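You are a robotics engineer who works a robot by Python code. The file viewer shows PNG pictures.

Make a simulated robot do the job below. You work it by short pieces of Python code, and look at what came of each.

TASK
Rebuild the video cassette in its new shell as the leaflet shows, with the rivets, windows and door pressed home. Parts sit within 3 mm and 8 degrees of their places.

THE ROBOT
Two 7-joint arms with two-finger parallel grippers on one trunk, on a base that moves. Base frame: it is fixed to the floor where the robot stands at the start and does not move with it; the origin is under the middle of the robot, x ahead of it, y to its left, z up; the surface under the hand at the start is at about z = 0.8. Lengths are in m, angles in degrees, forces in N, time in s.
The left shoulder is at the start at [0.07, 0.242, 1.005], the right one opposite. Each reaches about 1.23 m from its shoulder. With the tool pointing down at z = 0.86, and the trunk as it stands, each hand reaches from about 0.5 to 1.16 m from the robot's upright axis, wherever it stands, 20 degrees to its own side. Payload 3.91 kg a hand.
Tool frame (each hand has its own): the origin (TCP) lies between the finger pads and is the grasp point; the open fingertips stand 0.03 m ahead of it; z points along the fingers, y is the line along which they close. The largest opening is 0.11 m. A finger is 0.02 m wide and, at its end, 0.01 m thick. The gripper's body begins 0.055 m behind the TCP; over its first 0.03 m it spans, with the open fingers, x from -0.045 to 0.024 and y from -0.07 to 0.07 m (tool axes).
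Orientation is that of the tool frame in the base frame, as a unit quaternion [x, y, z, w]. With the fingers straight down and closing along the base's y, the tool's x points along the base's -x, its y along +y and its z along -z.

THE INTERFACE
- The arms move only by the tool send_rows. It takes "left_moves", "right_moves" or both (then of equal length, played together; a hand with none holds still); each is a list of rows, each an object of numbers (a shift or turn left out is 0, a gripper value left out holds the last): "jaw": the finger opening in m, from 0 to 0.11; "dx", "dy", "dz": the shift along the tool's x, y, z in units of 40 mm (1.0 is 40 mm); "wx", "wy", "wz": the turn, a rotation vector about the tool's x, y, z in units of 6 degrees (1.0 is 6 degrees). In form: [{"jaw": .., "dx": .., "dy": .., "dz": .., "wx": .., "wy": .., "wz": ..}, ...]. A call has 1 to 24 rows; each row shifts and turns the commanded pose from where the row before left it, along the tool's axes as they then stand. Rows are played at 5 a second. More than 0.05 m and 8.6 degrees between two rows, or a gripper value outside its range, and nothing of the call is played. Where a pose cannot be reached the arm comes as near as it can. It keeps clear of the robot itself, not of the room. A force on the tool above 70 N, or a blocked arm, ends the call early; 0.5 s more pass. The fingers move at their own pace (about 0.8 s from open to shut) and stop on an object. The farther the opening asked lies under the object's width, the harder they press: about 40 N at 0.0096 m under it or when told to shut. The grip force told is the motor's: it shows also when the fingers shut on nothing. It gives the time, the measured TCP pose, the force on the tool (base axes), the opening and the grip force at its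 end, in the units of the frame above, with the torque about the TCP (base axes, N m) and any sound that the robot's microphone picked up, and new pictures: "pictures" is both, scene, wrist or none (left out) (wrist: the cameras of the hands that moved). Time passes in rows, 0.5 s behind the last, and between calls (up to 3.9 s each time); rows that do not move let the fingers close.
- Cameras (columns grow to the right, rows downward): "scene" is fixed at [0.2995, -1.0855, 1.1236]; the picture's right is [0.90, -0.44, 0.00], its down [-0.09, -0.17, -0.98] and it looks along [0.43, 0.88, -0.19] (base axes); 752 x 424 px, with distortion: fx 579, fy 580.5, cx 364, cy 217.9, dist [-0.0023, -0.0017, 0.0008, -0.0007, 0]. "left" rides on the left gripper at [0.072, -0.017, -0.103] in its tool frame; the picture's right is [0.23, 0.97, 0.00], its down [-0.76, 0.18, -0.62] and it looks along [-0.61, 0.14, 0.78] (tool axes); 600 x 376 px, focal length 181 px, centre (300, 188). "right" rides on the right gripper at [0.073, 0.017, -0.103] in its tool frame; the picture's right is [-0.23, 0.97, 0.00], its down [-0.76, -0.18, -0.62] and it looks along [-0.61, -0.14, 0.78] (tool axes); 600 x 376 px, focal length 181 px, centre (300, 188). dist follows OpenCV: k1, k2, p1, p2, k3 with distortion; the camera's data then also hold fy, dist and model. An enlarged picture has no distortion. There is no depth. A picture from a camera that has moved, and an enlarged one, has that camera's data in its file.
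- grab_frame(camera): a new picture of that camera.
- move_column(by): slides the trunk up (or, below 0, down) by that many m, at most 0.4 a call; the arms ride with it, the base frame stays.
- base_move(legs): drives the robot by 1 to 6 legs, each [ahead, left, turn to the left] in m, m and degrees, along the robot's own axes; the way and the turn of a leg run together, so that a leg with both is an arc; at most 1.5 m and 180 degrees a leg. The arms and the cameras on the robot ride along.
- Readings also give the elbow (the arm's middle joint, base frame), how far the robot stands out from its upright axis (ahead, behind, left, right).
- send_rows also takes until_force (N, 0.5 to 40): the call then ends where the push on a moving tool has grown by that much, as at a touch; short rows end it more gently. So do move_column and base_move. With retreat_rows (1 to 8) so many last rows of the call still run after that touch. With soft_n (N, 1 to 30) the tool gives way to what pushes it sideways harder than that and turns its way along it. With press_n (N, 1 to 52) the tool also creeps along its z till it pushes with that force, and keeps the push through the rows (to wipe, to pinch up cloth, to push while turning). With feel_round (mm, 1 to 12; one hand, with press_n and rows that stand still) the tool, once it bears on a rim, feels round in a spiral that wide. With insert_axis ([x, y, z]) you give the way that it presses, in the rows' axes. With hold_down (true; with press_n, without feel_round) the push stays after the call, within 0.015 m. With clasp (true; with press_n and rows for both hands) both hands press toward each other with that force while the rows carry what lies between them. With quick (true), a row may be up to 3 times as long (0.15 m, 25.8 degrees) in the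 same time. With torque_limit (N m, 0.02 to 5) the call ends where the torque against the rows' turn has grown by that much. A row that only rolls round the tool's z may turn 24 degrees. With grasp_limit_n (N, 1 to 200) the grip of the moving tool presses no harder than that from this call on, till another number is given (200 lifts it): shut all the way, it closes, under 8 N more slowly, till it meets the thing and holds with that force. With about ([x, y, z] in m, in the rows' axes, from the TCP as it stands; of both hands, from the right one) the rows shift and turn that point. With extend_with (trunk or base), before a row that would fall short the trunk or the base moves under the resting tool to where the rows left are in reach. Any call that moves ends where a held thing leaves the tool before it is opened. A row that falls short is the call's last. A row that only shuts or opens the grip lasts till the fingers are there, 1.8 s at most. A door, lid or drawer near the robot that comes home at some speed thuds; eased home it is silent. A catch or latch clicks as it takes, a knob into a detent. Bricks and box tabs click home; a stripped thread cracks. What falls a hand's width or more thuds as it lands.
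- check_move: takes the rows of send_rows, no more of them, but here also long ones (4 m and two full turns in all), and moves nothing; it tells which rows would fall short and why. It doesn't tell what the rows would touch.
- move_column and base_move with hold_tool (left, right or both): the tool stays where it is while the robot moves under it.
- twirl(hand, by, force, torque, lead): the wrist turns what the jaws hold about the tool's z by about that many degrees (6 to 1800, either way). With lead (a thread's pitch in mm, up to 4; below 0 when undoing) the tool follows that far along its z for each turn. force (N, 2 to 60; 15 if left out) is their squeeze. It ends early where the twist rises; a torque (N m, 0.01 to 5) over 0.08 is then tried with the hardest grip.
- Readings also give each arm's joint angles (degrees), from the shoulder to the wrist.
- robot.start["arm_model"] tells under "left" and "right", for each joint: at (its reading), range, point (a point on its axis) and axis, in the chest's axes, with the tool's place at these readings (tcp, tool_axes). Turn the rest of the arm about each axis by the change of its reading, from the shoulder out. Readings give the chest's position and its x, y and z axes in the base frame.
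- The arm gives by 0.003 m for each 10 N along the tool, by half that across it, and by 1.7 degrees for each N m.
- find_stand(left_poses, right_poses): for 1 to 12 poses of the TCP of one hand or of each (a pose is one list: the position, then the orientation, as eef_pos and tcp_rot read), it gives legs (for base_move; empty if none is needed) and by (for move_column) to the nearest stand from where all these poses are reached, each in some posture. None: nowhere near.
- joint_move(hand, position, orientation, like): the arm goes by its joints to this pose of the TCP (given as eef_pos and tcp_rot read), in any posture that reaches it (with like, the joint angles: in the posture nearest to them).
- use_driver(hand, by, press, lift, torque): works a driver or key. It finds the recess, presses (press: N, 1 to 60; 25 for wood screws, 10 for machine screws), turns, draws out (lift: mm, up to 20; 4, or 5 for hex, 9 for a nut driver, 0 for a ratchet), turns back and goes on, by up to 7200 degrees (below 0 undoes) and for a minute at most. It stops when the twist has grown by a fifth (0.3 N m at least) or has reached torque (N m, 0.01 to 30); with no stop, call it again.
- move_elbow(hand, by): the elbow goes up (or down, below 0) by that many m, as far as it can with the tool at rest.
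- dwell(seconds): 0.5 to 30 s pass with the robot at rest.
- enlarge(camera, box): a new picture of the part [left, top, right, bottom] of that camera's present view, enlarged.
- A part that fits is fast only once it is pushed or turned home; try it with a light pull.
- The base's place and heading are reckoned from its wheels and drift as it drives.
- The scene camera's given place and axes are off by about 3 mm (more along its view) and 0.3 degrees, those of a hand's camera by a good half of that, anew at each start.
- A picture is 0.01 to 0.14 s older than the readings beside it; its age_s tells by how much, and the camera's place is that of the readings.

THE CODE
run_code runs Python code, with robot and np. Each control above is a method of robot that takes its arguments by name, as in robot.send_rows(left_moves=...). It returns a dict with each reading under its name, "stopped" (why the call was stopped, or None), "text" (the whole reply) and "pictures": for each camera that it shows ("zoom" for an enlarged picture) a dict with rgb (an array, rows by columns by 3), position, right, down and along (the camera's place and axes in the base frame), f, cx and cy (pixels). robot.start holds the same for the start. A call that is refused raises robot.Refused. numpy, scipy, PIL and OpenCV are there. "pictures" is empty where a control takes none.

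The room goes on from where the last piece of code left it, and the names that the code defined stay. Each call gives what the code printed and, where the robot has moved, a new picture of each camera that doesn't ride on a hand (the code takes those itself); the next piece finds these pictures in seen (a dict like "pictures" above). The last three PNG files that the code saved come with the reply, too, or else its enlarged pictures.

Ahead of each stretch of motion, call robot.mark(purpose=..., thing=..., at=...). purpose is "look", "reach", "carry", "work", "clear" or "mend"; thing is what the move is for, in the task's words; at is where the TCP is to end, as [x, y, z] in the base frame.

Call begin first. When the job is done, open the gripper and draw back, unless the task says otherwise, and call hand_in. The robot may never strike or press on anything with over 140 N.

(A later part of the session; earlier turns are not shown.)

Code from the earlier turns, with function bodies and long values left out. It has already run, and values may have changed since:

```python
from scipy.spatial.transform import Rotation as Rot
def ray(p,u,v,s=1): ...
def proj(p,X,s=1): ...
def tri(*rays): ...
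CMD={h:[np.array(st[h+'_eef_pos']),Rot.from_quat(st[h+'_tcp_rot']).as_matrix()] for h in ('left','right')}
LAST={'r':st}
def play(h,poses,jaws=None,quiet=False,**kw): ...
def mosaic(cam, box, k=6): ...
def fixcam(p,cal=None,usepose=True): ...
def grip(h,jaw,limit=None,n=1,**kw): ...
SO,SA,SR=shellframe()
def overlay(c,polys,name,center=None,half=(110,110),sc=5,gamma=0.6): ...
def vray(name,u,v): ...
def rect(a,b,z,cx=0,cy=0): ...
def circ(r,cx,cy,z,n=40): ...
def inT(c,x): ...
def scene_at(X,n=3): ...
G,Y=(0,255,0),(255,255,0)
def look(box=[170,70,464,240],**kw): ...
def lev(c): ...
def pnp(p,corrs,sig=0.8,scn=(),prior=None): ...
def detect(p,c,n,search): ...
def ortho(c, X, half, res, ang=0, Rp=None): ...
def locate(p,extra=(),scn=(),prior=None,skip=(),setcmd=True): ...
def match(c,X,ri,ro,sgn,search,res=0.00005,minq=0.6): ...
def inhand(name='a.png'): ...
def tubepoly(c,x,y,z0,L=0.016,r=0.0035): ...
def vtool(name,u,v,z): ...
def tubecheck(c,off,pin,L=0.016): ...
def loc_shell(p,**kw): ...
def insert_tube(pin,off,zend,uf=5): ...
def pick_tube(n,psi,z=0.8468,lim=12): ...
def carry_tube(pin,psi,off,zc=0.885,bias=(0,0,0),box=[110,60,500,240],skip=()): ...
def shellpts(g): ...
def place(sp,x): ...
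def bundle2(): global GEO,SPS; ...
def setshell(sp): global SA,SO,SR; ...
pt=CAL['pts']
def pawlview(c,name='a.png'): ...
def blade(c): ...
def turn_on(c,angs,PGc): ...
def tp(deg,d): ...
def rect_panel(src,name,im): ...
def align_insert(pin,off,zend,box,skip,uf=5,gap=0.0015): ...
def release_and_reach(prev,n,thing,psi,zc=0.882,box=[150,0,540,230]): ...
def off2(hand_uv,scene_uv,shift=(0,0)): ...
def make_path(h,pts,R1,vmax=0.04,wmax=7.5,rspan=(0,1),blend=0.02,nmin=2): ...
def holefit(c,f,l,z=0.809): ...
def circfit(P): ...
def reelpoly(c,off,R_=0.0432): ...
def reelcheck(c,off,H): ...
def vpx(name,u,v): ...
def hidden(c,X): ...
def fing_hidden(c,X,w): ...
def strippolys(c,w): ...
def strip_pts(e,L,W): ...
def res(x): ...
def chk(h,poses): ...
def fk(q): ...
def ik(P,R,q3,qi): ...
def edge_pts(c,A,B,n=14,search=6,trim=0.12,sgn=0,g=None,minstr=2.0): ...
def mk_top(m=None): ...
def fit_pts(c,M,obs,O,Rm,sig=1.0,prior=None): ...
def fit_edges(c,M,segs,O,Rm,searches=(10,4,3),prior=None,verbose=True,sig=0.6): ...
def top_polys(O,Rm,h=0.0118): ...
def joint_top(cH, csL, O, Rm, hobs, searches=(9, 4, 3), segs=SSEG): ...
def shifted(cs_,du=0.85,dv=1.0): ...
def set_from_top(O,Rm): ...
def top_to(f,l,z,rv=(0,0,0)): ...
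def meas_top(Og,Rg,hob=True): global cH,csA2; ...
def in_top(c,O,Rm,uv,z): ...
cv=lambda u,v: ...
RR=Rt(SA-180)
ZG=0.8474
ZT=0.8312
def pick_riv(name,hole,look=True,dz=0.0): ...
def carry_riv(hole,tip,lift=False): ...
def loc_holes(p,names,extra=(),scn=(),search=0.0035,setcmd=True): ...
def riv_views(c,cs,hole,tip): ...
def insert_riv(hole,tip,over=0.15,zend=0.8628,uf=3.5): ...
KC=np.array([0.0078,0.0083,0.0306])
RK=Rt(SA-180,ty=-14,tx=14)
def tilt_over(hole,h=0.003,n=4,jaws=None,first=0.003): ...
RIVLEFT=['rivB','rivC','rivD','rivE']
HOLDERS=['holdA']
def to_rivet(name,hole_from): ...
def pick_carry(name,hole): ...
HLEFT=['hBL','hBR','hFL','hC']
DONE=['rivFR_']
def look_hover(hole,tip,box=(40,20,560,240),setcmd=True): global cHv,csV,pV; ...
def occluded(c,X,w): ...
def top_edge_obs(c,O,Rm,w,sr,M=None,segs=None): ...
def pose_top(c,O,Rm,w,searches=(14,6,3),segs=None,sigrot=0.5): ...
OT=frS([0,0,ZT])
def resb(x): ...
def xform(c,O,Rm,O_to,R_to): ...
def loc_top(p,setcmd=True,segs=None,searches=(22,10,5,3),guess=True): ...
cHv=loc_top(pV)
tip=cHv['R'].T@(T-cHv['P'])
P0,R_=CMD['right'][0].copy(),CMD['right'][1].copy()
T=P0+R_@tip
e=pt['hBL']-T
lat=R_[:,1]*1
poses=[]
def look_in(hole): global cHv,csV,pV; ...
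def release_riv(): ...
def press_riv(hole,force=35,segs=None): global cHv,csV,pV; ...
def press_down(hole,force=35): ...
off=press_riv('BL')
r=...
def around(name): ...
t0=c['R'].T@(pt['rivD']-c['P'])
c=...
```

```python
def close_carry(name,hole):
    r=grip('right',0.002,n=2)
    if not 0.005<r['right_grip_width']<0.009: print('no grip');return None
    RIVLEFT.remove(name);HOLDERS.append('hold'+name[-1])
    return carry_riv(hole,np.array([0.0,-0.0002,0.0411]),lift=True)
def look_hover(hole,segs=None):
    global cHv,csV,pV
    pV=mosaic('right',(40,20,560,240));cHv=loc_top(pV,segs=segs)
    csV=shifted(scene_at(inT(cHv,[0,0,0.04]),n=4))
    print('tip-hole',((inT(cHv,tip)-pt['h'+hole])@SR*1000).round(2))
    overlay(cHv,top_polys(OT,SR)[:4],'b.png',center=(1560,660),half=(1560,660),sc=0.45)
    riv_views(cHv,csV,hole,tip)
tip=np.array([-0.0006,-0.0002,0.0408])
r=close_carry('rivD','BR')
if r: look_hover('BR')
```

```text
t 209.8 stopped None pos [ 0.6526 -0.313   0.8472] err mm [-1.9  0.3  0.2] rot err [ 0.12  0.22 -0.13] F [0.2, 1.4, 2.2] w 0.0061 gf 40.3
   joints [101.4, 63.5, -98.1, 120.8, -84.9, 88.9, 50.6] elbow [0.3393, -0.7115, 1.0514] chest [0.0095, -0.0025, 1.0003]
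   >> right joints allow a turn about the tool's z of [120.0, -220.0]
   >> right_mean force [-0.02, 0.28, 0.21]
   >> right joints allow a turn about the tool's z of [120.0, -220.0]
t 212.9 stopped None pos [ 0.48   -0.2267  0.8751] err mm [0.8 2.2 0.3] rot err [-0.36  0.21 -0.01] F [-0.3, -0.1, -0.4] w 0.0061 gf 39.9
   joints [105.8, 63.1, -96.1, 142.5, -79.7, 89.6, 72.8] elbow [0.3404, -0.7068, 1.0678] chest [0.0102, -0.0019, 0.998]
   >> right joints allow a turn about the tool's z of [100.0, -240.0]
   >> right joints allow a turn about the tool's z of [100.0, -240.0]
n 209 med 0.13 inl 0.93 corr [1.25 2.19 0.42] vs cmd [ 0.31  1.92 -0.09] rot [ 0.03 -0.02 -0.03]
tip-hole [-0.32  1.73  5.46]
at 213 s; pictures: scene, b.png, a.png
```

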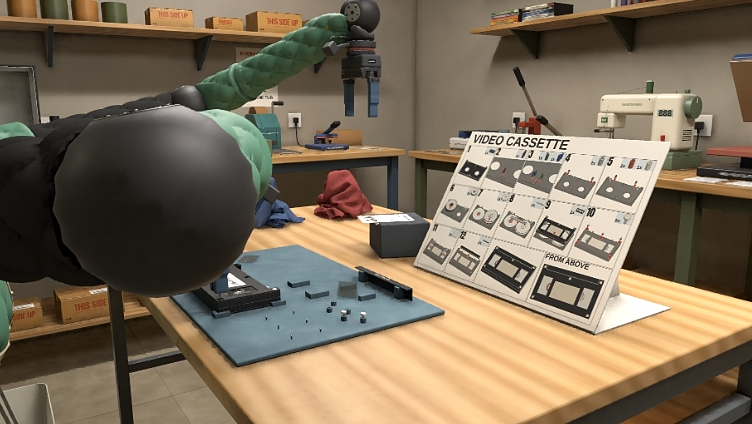

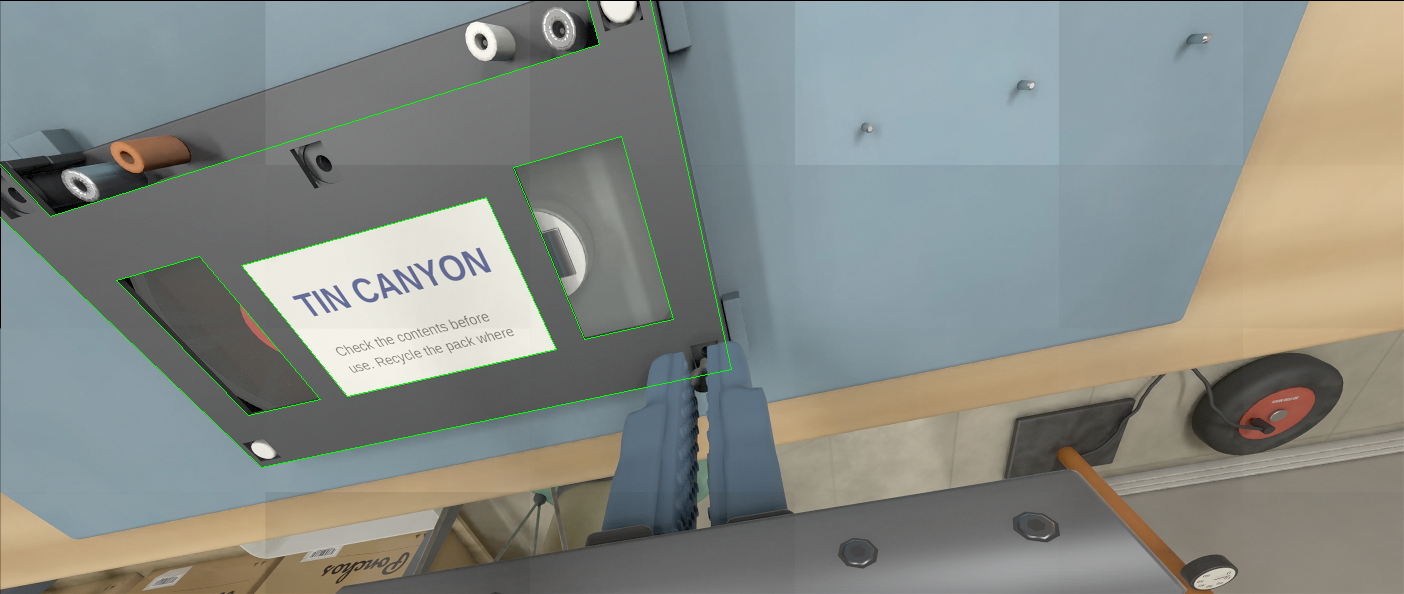

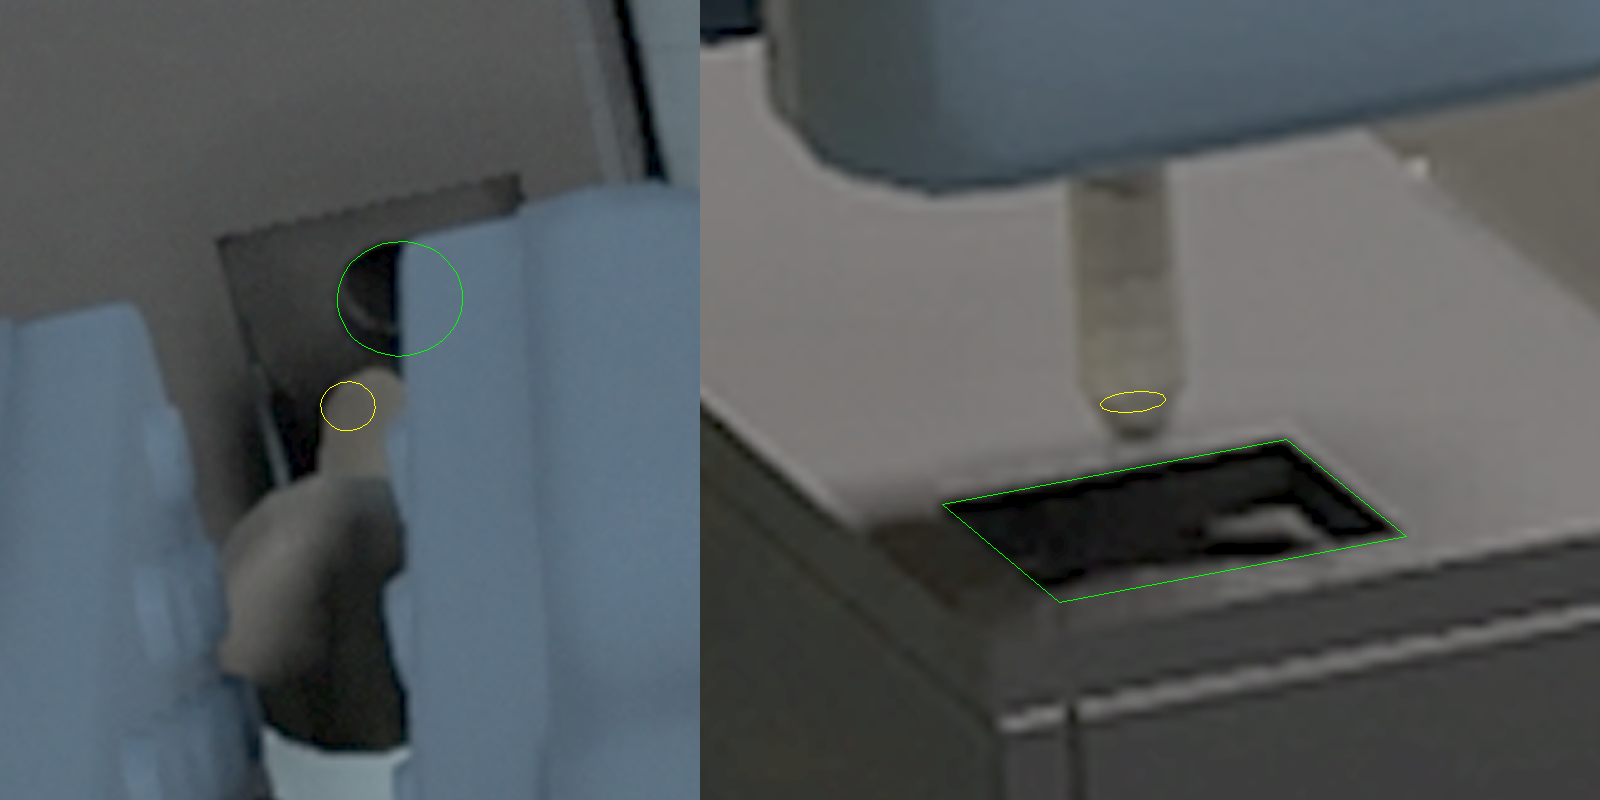

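```python
def set_tip(uh,us,hole):
    global tip
    T,e=tri(ray(cHv,*vpx('h',*uh)),ray(csV,*vpx('s',us[0]-700,us[1])));tip=cHv['R'].T@(T-cHv['P'])
    print('tip',(tip*1000).round(2),e,'tip-hole',((T-pt['h'+hole])@SR*1000).round(2))
def insert2(hole,depth=0.006,over=0.1):
    P0,R_=CMD['right'][0].copy(),CMD['right'][1].copy()
    T=P0+R_@tip;e=pt['h'+hole]-T;h=-e[2];e[:2]*=1+over
    deps=[d for d in(-0.004,-0.0025,-0.001,0.0005,0.002,0.0035,0.005) if d>-h+0.0007]+[depth,depth]
    return play('right',[(P0+e+[0,0,-dep],R_) for dep in deps],until_force=3.5)
def release_riv():
    P0,R_=CMD['right'][0].copy(),CMD['right'][1].copy()
    robot.mark(purpose='clear',thing='rivet',at=(P0+[0,0,0.002]).round(4).tolist())
    return play('right',[(P0,R_),(P0,R_),(P0+[0,0,0.002],R_)],[0.0125,0.0125,0.0125],grasp_limit_n=200)
set_tip((378,392),(1138,426),'BR')
r=insert2('BR')
if not r['stopped']: r=release_riv()
look_in('BR')
```

```text
tip [-0.68  0.67 41.23] [0.12, 0.12] tip-hole [-0.4   0.86  5.04]
t 215.0 stopped None pos [ 0.4795 -0.23    0.8655] err mm [-0.4 -2.1  1.8] rot err [ 0.03  0.21 -0.05] F [-1.3, 2.0, -0.4] w 0.0061 gf 39.9
   joints [104.9, 63.4, -96.5, 142.7, -81.0, 89.1, 72.6] elbow [0.3389, -0.7091, 1.0643] chest [0.0103, -0.0018, 0.998]
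   >> right joints allow a turn about the tool's z of [100.0, -240.0]
   >> right joints allow a turn about the tool's z of [100.0, -240.0]
t 216.3 stopped None pos [ 0.4789 -0.2303  0.8677] err mm [-1.  -2.4  2. ] rot err [ 0.15  0.22 -0.05] F [-0.2, -1.0, 0.9] w 0.0128 gf 0.2
   joints [105.0, 63.4, -96.3, 142.7, -80.7, 89.2, 72.6] elbow [0.3389, -0.7091, 1.0643] chest [0.0103, -0.0018, 0.998]
   >> right joints allow a turn about the tool's z of [100.0, -240.0]
   >> right joints allow a turn about the tool's z of [100.0, -240.0]
n 202 med 0.14 inl 0.95 corr [-0.34  1.92  0.87] vs cmd [-0.79 -0.44  1.22] rot [-0.   -0.07 -0.24]
tip-hole [-0.77 -0.42 -2.78]
at 216 s; pictures: scene, a.png
```

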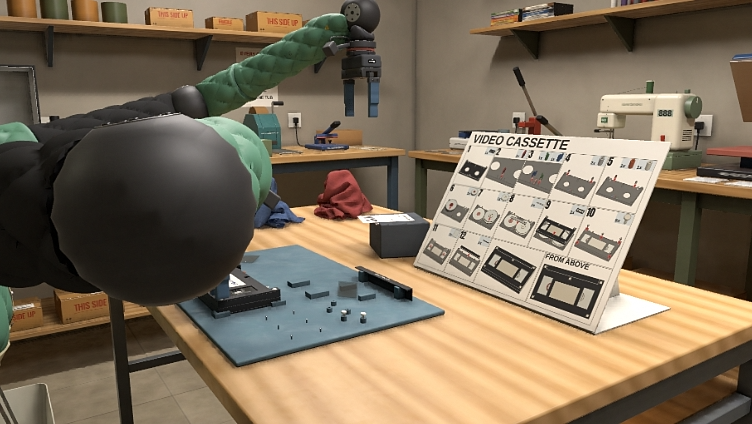

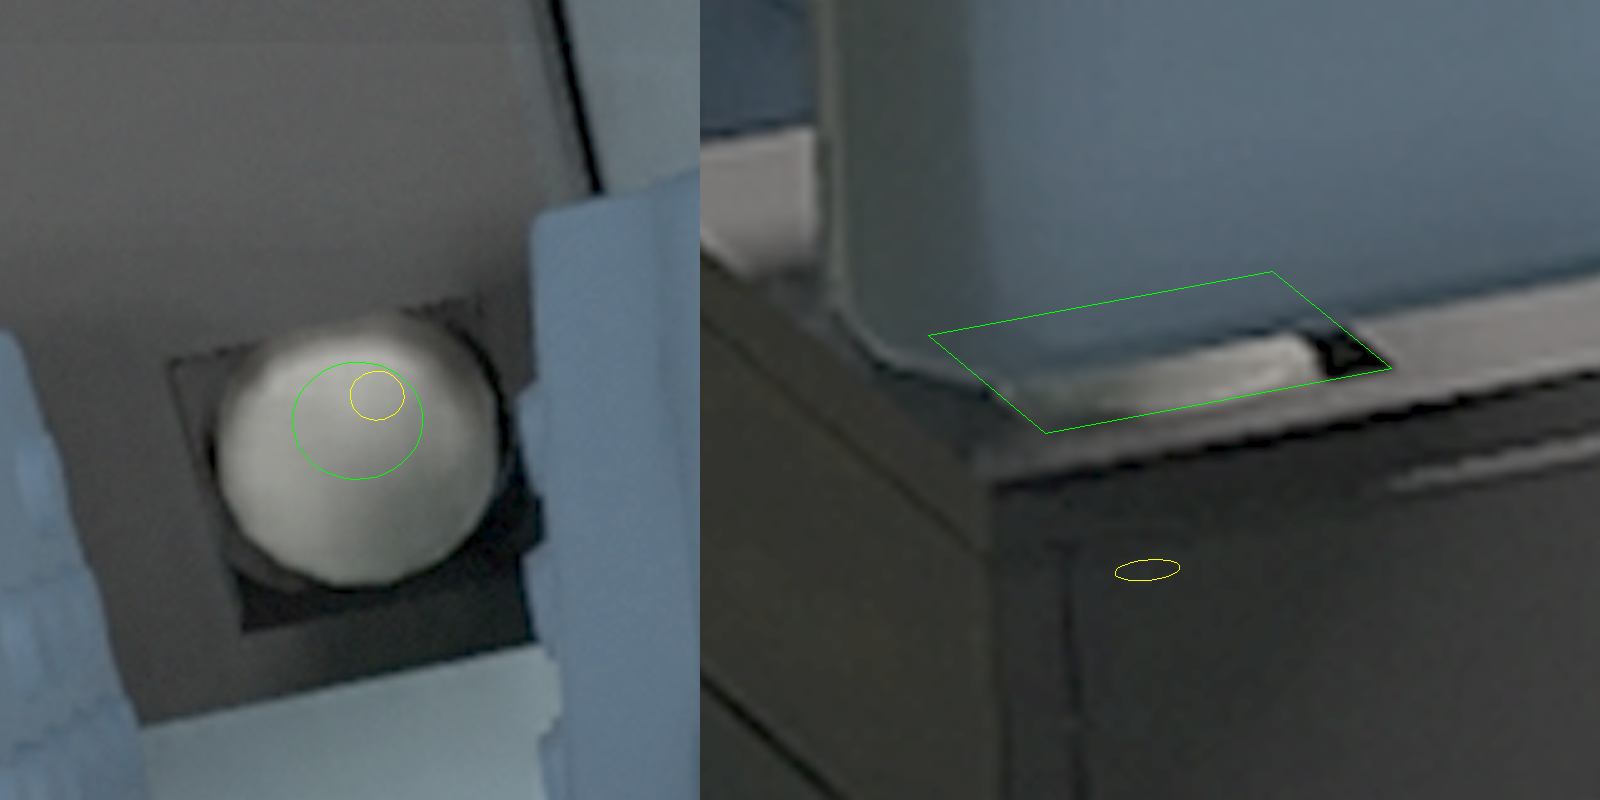

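```python
off=press_riv('BR')
if np.linalg.norm(off[:2])<0.004 and 0.004<off[2]<0.011:
    r=press_down('BR')
    if r.get('heard')=='snap':
        HLEFT.remove('hBR');DONE.append('rivBR_')
        c=to_rivet('rivC','BR')
        t0=c['R'].T@(pt['rivC']-c['P'])
        if np.abs(t0[:2]).max()<0.0038: c,t_=around('rivC')
```

```text
t 217.2 stopped None pos [ 0.4805 -0.2302  0.8679] err mm [ 0.4 -1.4  0.1] rot err [-0.01  0.29  0.1 ] F [-0.4, -0.2, 0.3] w 0.0 gf 30.6
   joints [100.7, 66.6, -94.1, 136.6, -64.6, 84.4, 64.4] elbow [0.3154, -0.7227, 1.041] chest [0.0084, -0.0031, 0.9982]
   >> right joints allow a turn about the tool's z of [110.0, -240.0]
   >> right joints allow a turn about the tool's z of [110.0, -240.0]
n 222 med 0.17 inl 0.89 corr [0.88 1.77 0.12] vs cmd [ 0.94 -0.41  0.01] rot [ 0.03 -0.   -0.17]
K-H [ 1.71 -1.17  6.76]
t 219.4 stopped stopped in row 8 (right hand): the force on the tool changed by as much as was asked; the commanded pose now lies on the row's line, as far along as the tool got pos [ 0.4781 -0.2303  0.864 ] err mm [0. 0. 0.] rot err [0.27 0.24 0.24] F [-0.6, -0.1, 5.8] w 0.0 gf 30.5
   joints [101.8, 66.8, -95.4, 136.8, -64.4, 83.7, 63.9] elbow [0.3127, -0.7271, 1.0381] chest [0.0091, -0.0018, 0.9942]
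   >> right joints allow a turn about the tool's z of [110.0, -240.0]
   >> heard snap
   >> right joints allow a turn about the tool's z of [110.0, -240.0]
heard: snap
t 222.2 stopped None pos [ 0.6359 -0.3381  0.8527] err mm [-0.6 -1.1 -1.7] rot err [-0.13  0.34 -0.01] F [-0.1, -0.1, -0.5] w 0.016 gf 0.0
   joints [102.9, 66.8, -98.0, 122.5, -83.9, 90.6, 49.0] elbow [0.3123, -0.7263, 1.0431] chest [0.0096, -0.0017, 0.9917]
   >> right joints allow a turn about the tool's z of [120.0, -220.0]
   >> right joints allow a turn about the tool's z of [120.0, -220.0]
pnp n 5 dP [ 1.48  2.8  -0.8 ] sd [0.17 0.12 0.31] dR [-0.16 -0.03 -0.05] res [-0.5  4.6  0.2 -0.5  0.2 -0.5  0.8 -0.1 -1.2 -0.8]
[('rivC', 0.73), ('rivE', 0.93), ('holdA', 0.9), ('holdB', 0.9), ('holdD', 0.9)]
pnp n 5 dP [ 1.48  2.76 -0.84] sd [0.17 0.12 0.3 ] dR [-0.13 -0.04 -0.04] res [-0.2  1.4  0.1 -0.2  0.1 -0.4  0.8 -0.  -1.3 -0.7]
rivet in tool [ 0.82 -0.51 32.27]
pnp n 1 dP [ 1.53  1.64 -0.53] sd [0.32 0.16 0.75] dR [ 0.04 -0.02  0.05] res [-0.2 -0.2]
[('rivE', 0.93), ('holdA', 0.9), ('holdB', 0.89), ('holdD', 0.89)]
pnp n 4 dP [ 1.85  1.85 -0.  ] sd [0.16 0.11 0.28] dR [-0.02 -0.09 -0.09] res [ 0.5  0.4  0.  -0.2  0.3  0.2 -1.4 -0.6]
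rivet in tool [ 0.75  0.31 27.08]
at 223 s; pictures: scene, c.png, a.png, b.png
```

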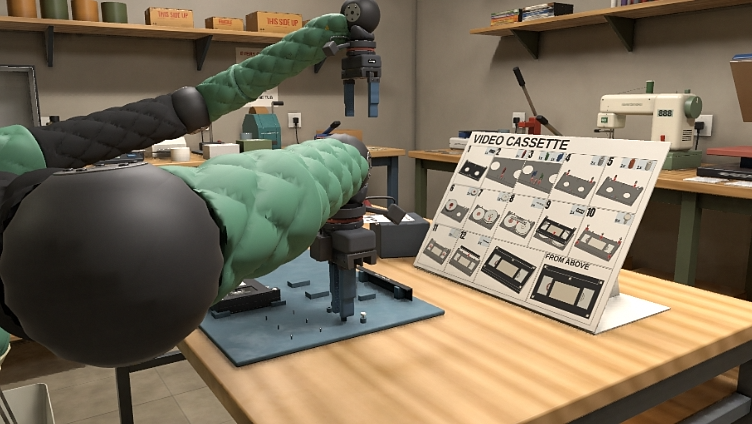

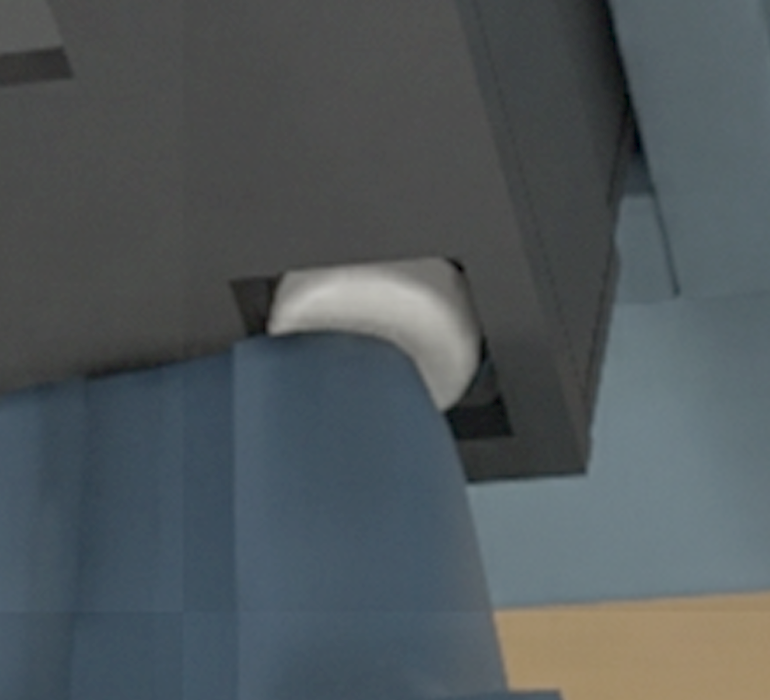

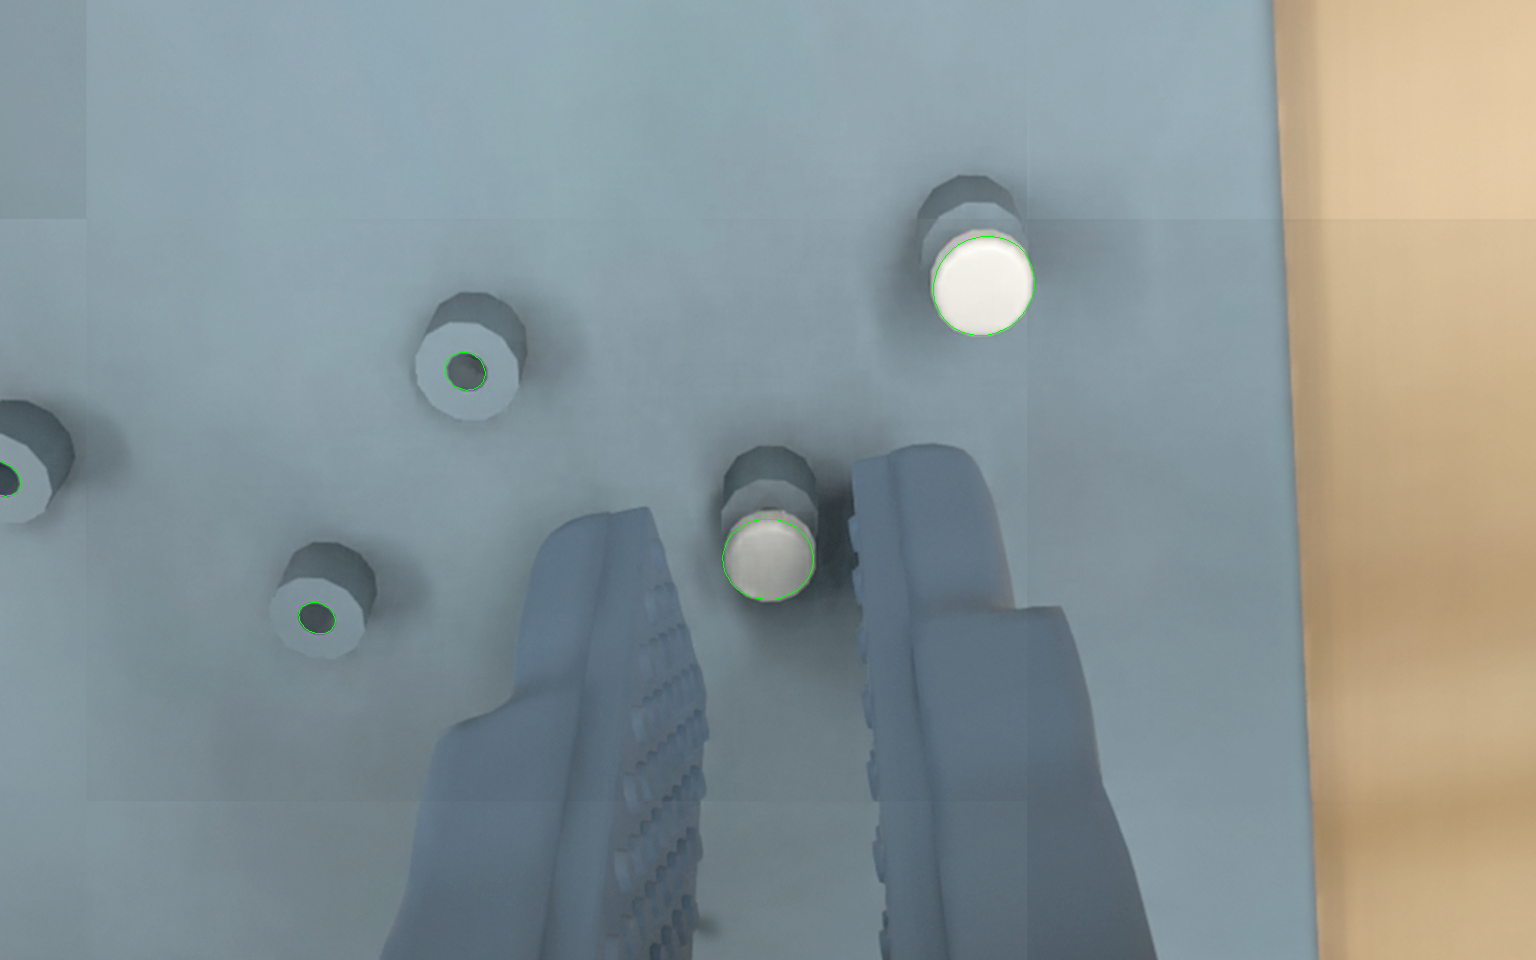

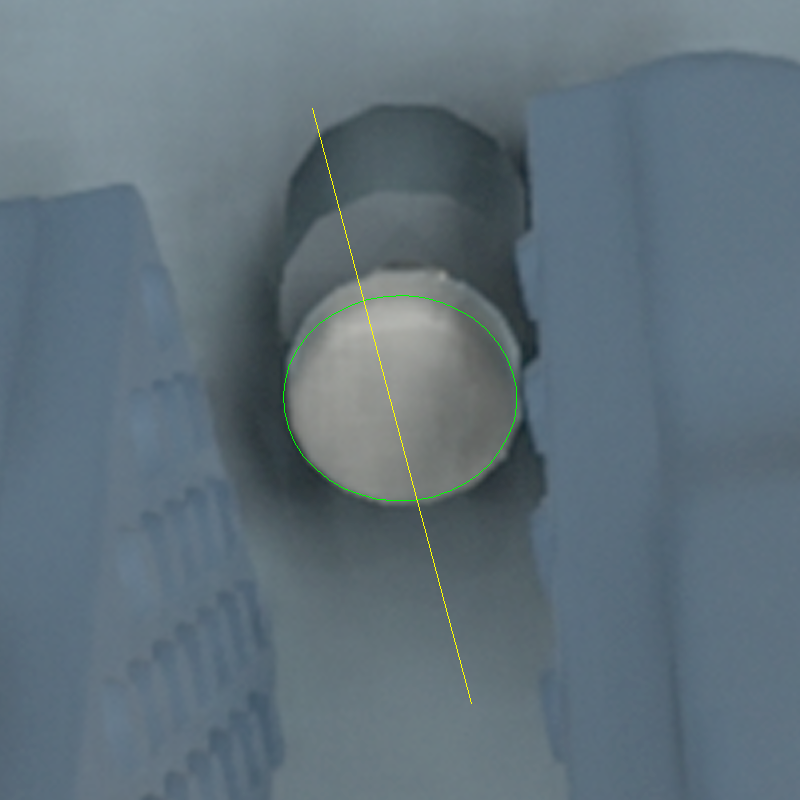

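```python
def close_carry(name,hole,dy=0.0):
    P0,R_=CMD['right'][0].copy(),CMD['right'][1].copy();P1=P0+R_[:,1]*dy
    r=play('right',[(P1,R_),(P1,R_),(P1,R_)] if dy else [(P1,R_)]*2,[None,0.003,0.003] if dy else [0.003]*2)
    if not 0.005<r['right_grip_width']<0.009: print('no grip');return None
    RIVLEFT.remove(name);HOLDERS.append('hold'+name[-1])
    return carry_riv(hole,np.array([0.0005,-0.0002,0.0411]),lift=True)
tip=np.array([0.0007,-0.0003,0.0411])
r=close_carry('rivC','FL',dy=0.0004)
if r: look_hover('FL')
```

```text
t 224.0 stopped None pos [ 0.6341 -0.3391  0.8492] err mm [-1.4 -1.9  1.8] rot err [ 0.07  0.23 -0.05] F [-0.3, 0.1, -0.1] w 0.0066 gf 17.9
   joints [102.4, 67.1, -98.0, 122.8, -84.6, 89.8, 49.0] elbow [0.3094, -0.7259, 1.0398] chest [0.0096, -0.0017, 0.9917]
   >> right joints allow a turn about the tool's z of [120.0, -220.0]
   >> right_mean force [-0.27, -0.27, -0.05]
   >> right joints allow a turn about the tool's z of [120.0, -220.0]
t 229.0 stopped None pos [ 0.5468 -0.0473  0.877 ] err mm [-1.6 -0.6  2.2] rot err [-0.25  0.45  0.1 ] F [0.0, -0.2, -0.2] w 0.0066 gf 18.2
   joints [104.0, 37.9, -95.1, 129.5, -79.3, 85.9, 84.2] elbow [0.5056, -0.5433, 1.1029] chest [0.0109, -0.0003, 0.9965]
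   >> right joints allow a turn about the tool's z of [90.0, -250.0]
   >> right joints allow a turn about the tool's z of [90.0, -250.0]
n 101 med 0.57 inl 0.61 corr [ 1.64  3.6  -3.67] vs cmd [-1.    1.61 -1.12] rot [-1.48 -0.56 -0.01]
tip-hole [-0.85  0.54  4.14]
at 229 s; pictures: scene, b.png, a.png
```

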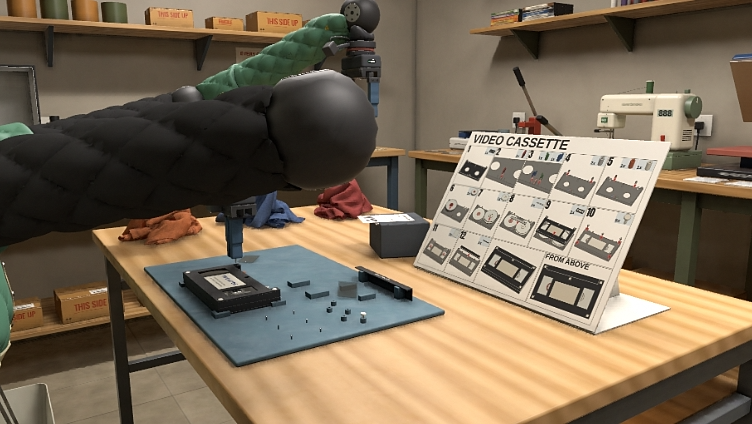

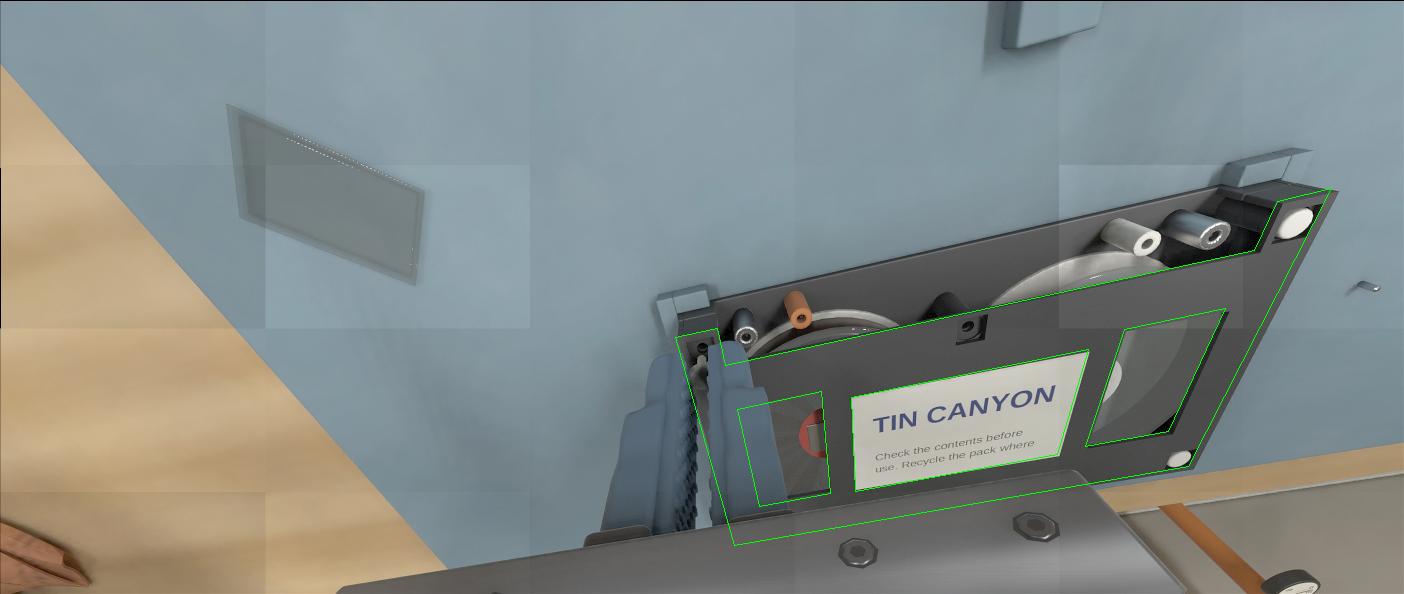

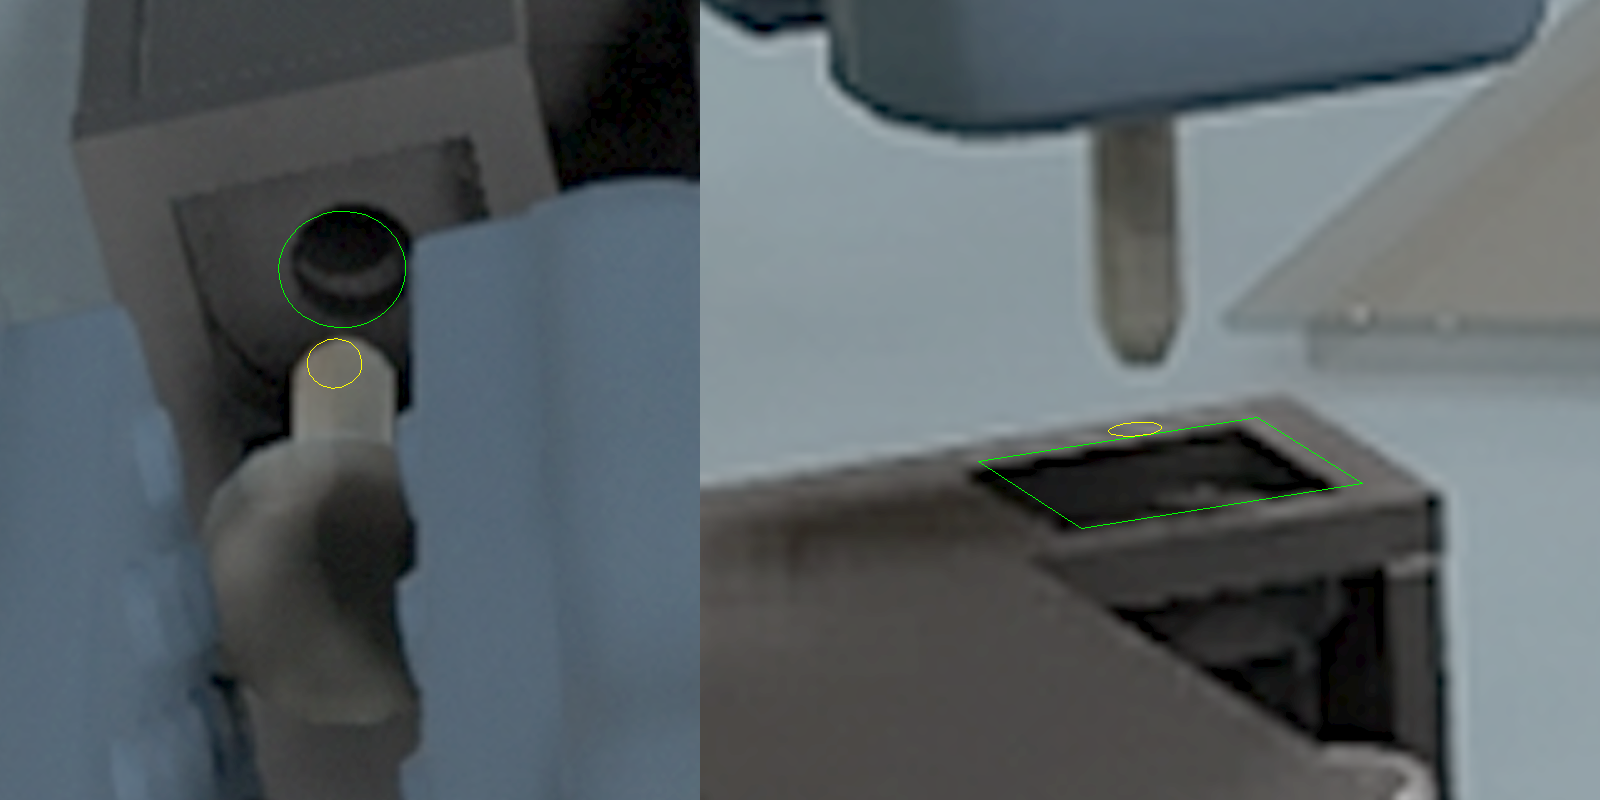

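```python
import io,contextlib
def loc_top(p,setcmd=True,segs=None,searches=(7,4,3)):
    with contextlib.redirect_stdout(io.StringIO()): c=loc_holes(p,HLEFT+DONE,setcmd=False,search=0.0045)
    c0=fixcam(p,usepose=False);w=LAST['r']['right_grip_width']
    O,Rm,ob,rr=pose_top(c,OT,SR,w,searches,segs,sigrot=0.3)
    q=xform(c,O,Rm,OT,SR)
    print('n',len(ob),'med',np.median(np.abs(rr)).round(2),'inl',(np.abs(rr)<1).mean().round(2),'vs holes',((q['P']-c['P'])@SR*1000).round(2),'corr',((q['P']-c0['P'])@SR*1000).round(2),'vs cmd',((q['P']-CMD['right'][0])@SR*1000).round(2),'rot',Rot.from_matrix(q['R']@c0['R'].T).as_rotvec(degrees=True).round(2))
    q['inl']=(np.abs(rr)<1).mean()
    if setcmd: CMD['right']=[q['P'].copy(),q['R'].copy()]
    return q
uh=vpx('h',343,360);us=vpx('s',1140-700,356)
cHv=loc_top(pV);pFL=pV;cFL=cHv
T,e=tri(ray(cHv,*uh),ray(csV,*us));print(cHv['R'].T@(T-cHv['P'])*1000,e,((T-pt['hFL'])@SR*1000).round(2))
# scene picture: where the shell's pocket is now
csV2=shifted(csV,-1.3,0.6)
T,e=tri(ray(cHv,*uh),ray(csV2,*us));tip=cHv['R'].T@(T-cHv['P']);print(tip*1000,e,((T-pt['hFL'])@SR*1000).round(2))
overlay(cHv,top_polys(OT,SR)[:4],'b.png',center=(1560,660),half=(1560,660),sc=0.45)
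riv_views(cHv,csV2,'FL',tip)
```

```text
n 173 med 0.2 inl 0.91 vs holes [0.11 0.02 0.12] corr [ 2.93  2.53 -0.99] vs cmd [ 1.29 -1.07  2.69] rot [ 0.   -0.16 -0.28]
[ 0.1442 -0.2477 41.6595] [0.32, 0.32] [-0.29  0.51  6.26]
[ 0.4041 -0.1559 41.4273] [0.18, 0.18] [-0.03  0.42  6.49]
at 229 s; pictures: b.png, a.png
```

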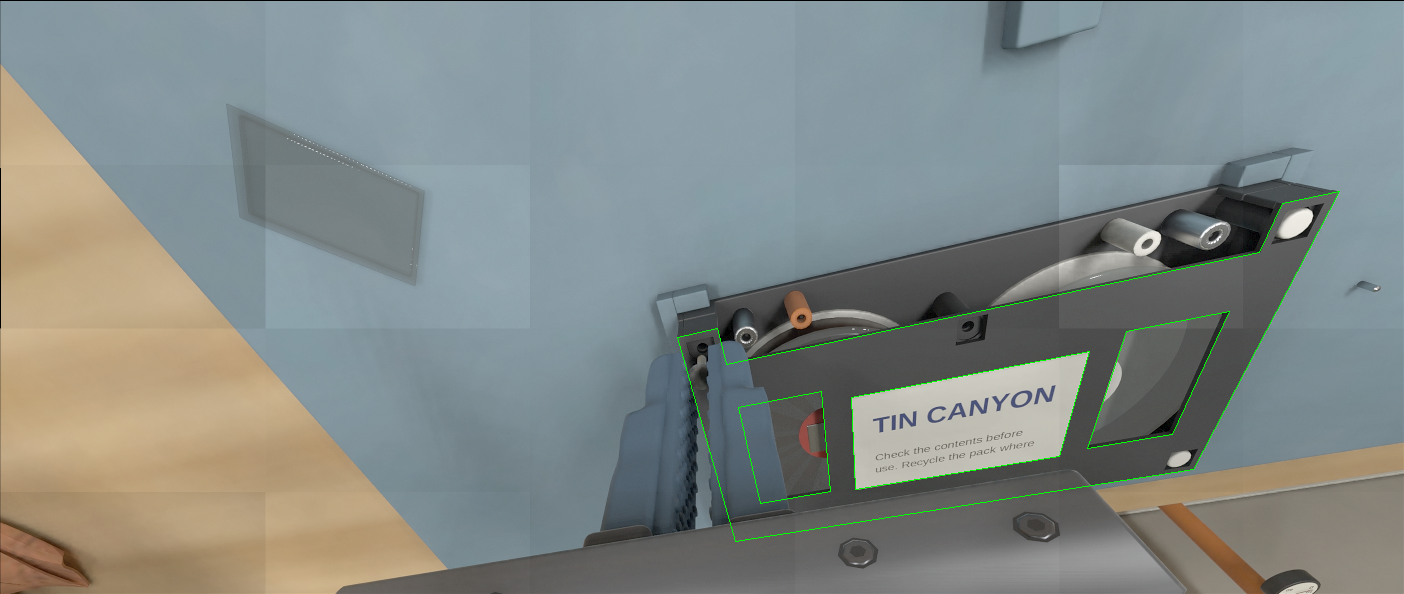

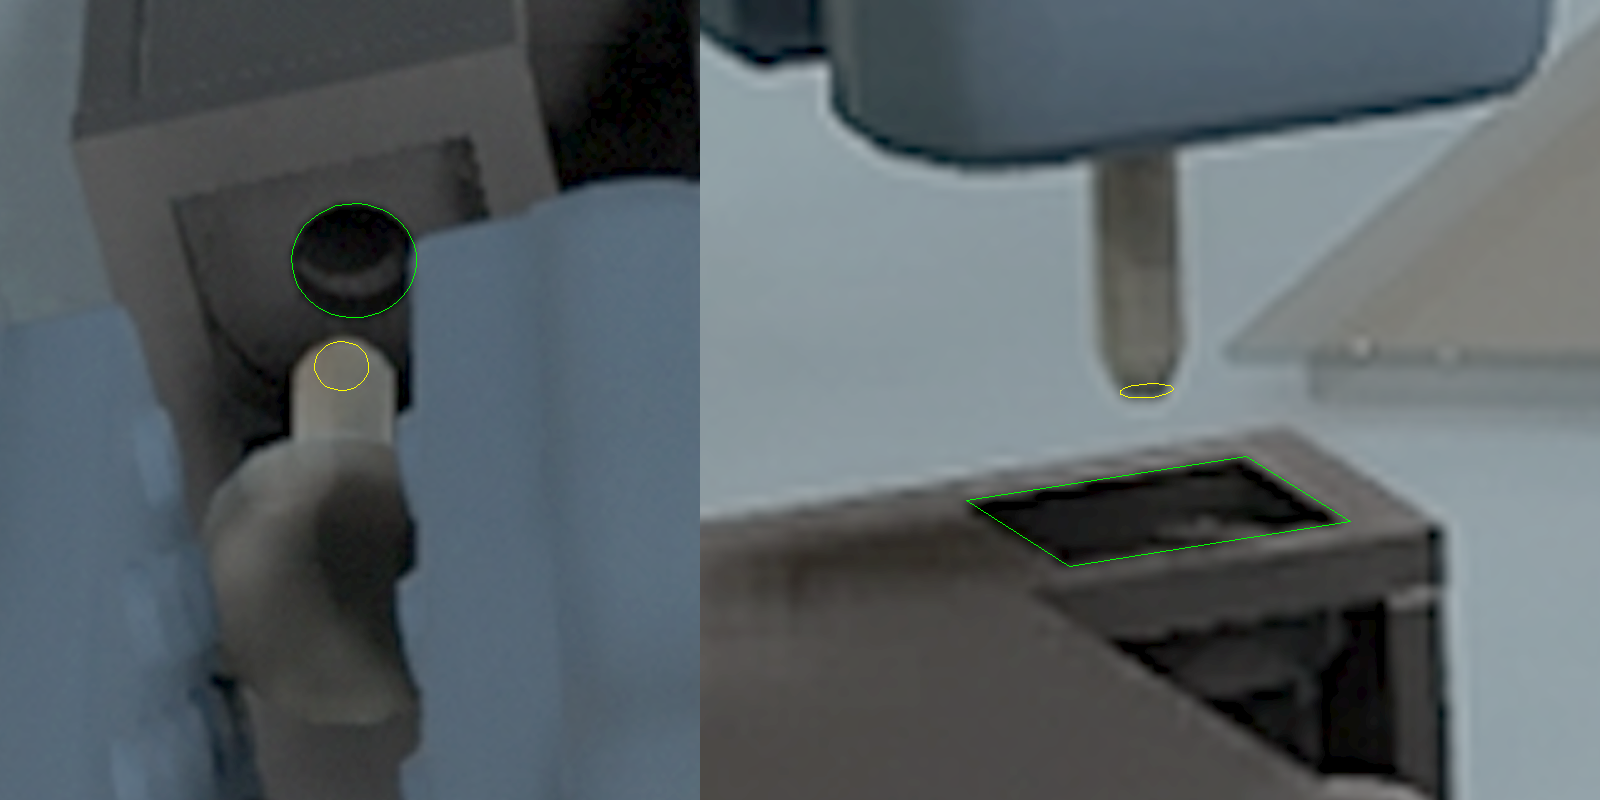

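```python
csW2=csV
r=insert2('FL')
if not r['stopped']: r=release_riv()
HLEFT.remove('hFL');DONE.append('rivFL_')
look_in('FL')
```

```text
t 231.0 stopped None pos [ 0.5486 -0.0485  0.8642] err mm [-0.1 -1.9  0.3] rot err [-0.12  0.16  0.23] F [-0.5, -0.5, -0.3] w 0.0066 gf 17.3
   joints [103.1, 37.9, -95.8, 129.5, -80.6, 85.4, 84.3] elbow [0.5096, -0.5447, 1.0937] chest [0.0109, -0.0004, 0.9966]
   >> right joints allow a turn about the tool's z of [90.0, -250.0]
   >> right joints allow a turn about the tool's z of [90.0, -250.0]
t 232.2 stopped None pos [ 0.548  -0.0466  0.8673] err mm [-0.7 -0.   1.4] rot err [-0.12  0.28  0.23] F [-0.2, 0.1, 0.3] w 0.0127 gf 0.1
   joints [103.2, 37.9, -95.6, 129.5, -80.4, 85.5, 84.3] elbow [0.5096, -0.5447, 1.0937] chest [0.0109, -0.0004, 0.9966]
   >> right joints allow a turn about the tool's z of [90.0, -250.0]
   >> right joints allow a turn about the tool's z of [90.0, -250.0]
n 140 med 0.14 inl 0.91 vs holes [0.72 0.27 0.22] corr [0.52 1.93 0.59] vs cmd [ 0.12  0.4  -0.37] rot [ 0.01 -0.01 -0.03]
tip-hole [ 0.04  0.41 -4.37]
at 232 s; pictures: scene, a.png
```

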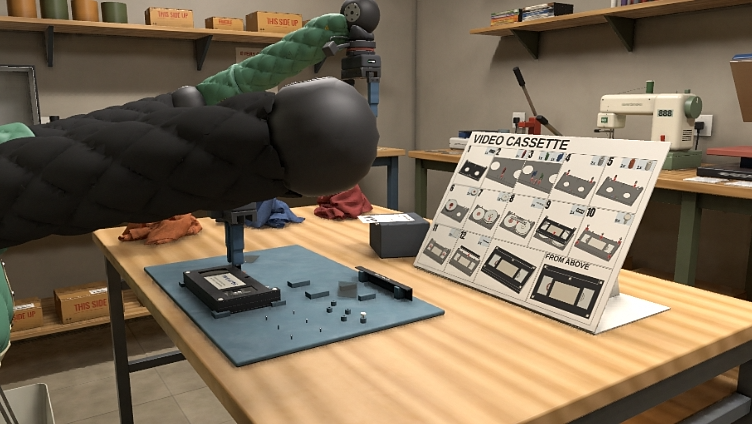

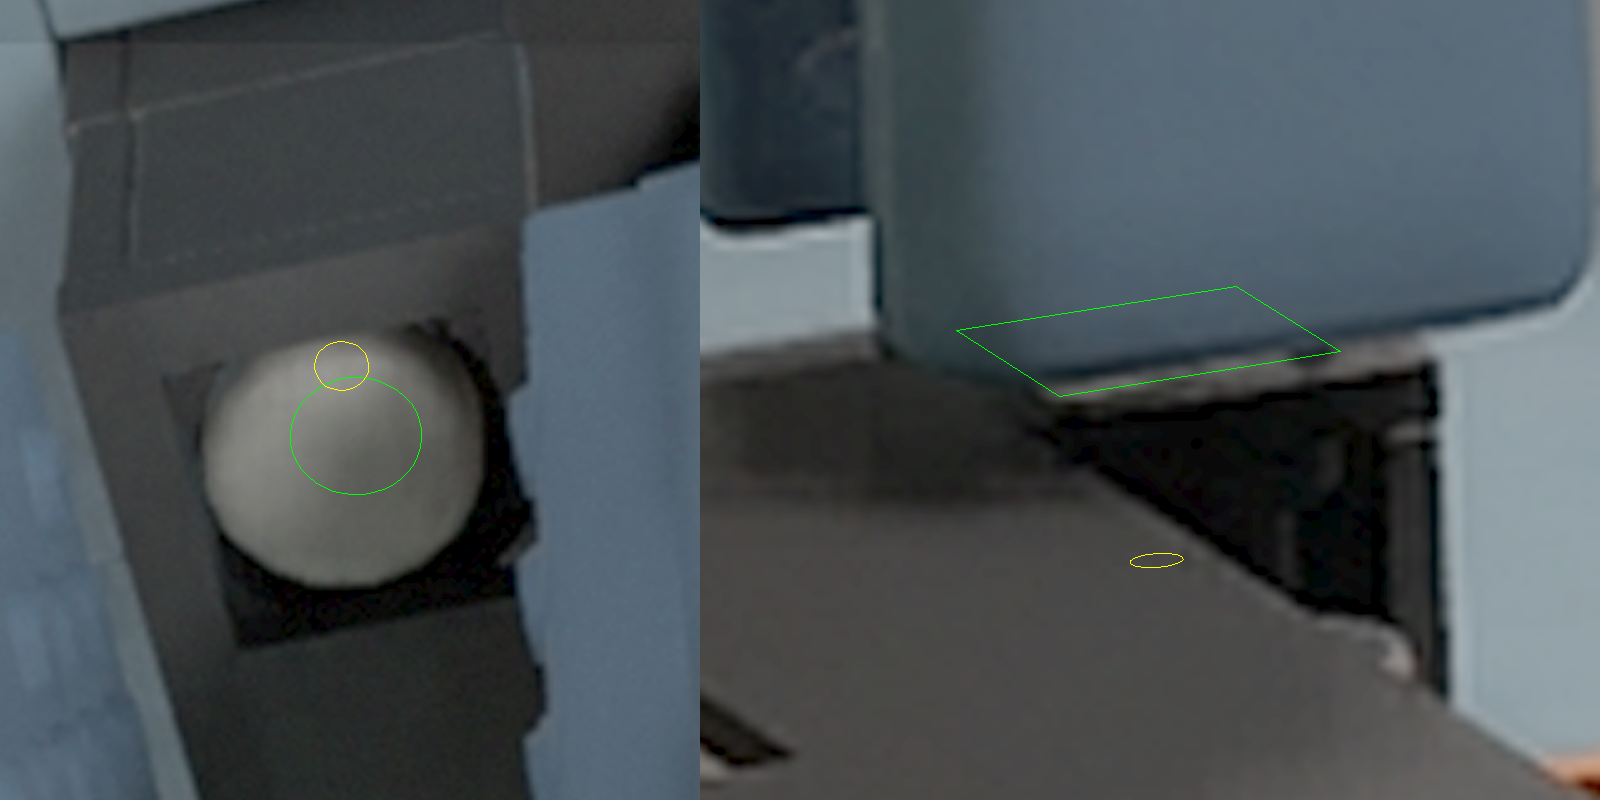

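```python
off=press_riv('FL')
if np.linalg.norm(off[:2])<0.004 and 0.004<off[2]<0.011 and cHv['inl']>0.75:
    r=press_down('FL')
    if r.get('heard')=='snap':
        c=to_rivet('rivE','FL')
        t0=c['R'].T@(pt['rivE']-c['P'])
        if np.abs(t0[:2]).max()<0.0038: c,t_=around('rivE')
```

```text
t 233.4 stopped None pos [ 0.5483 -0.0485  0.8689] err mm [-1.5 -2.   1.1] rot err [ 0.09  0.19 -0.04] F [-0.6, 0.0, 0.7] w 0.0 gf 27.4
   joints [96.9, 42.5, -90.7, 125.6, -67.2, 79.6, 77.0] elbow [0.491, -0.5788, 1.0502] chest [0.0109, -0.0005, 0.9966]
   >> right joints allow a turn about the tool's z of [130.0, -250.0]
   >> right joints allow a turn about the tool's z of [130.0, -250.0]
n 139 med 0.2 inl 0.93 vs holes [0.68 0.01 0.11] corr [ 1.    2.31 -0.33] vs cmd [ 0.3  -0.62  0.55] rot [-0.02 -0.11 -0.06]
K-H [ 1.17 -1.32  7.3 ]
t 235.6 stopped stopped in row 9 (right hand): the force on the tool changed by as much as was asked; the commanded pose now lies on the row's line, as far along as the tool got pos [ 0.5491 -0.0483  0.8635] err mm [0. 0. 0.] rot err [-0.11  0.41  0.06] F [-0.7, -0.4, 4.7] w 0.0 gf 27.5
   joints [97.1, 42.4, -91.4, 125.6, -67.3, 79.0, 76.9] elbow [0.491, -0.5788, 1.0502] chest [0.0106, -0.0003, 0.9956]
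   >> right joints allow a turn about the tool's z of [100.0, -250.0]
   >> heard snap
   >> right joints allow a turn about the tool's z of [100.0, -250.0]
heard: snap
t 240.8 stopped None pos [ 0.6561 -0.358   0.8518] err mm [-2.6 -1.  -2.6] rot err [ 0.01 -0.11 -0.13] F [0.1, -0.4, 0.0] w 0.0161 gf 0.1
   joints [98.0, 67.4, -93.9, 119.6, -86.1, 91.1, 45.8] elbow [0.3104, -0.7261, 1.0349] chest [0.0098, -0.0037, 1.0023]
   >> right joints allow a turn about the tool's z of [120.0, -210.0]
   >> right joints allow a turn about the tool's z of [120.0, -210.0]
pnp n 4 dP [-0.97  2.6   0.31] sd [0.35 0.16 0.4 ] dR [-0.18 -0.09 -0.39] res [ 0.3  3.5  0.2 -0.5  0.3  0.2 -1.3 -1.6]
[('rivE', 0.78), ('holdA', 0.9), ('holdB', 0.89), ('holdD', 0.9)]
pnp n 4 dP [-0.97  2.6   0.3 ] sd [0.35 0.16 0.4 ] dR [-0.18 -0.09 -0.39] res [ 0.3  3.5  0.2 -0.5  0.3  0.2 -1.3 -1.6]
rivet in tool [ 2.39 -0.96 31.35]
pnp n 0 dP [0. 0. 0.] sd [0.7 0.7 0.7] dR [0. 0. 0.] res []
[]
pnp n 0 dP [0. 0. 0.] sd [0.7 0.7 0.7] dR [0. 0. 0.] res []
rivet in tool [ 1.84 -1.24 28.12]
at 242 s; pictures: scene, c.png, a.png, b.png
```

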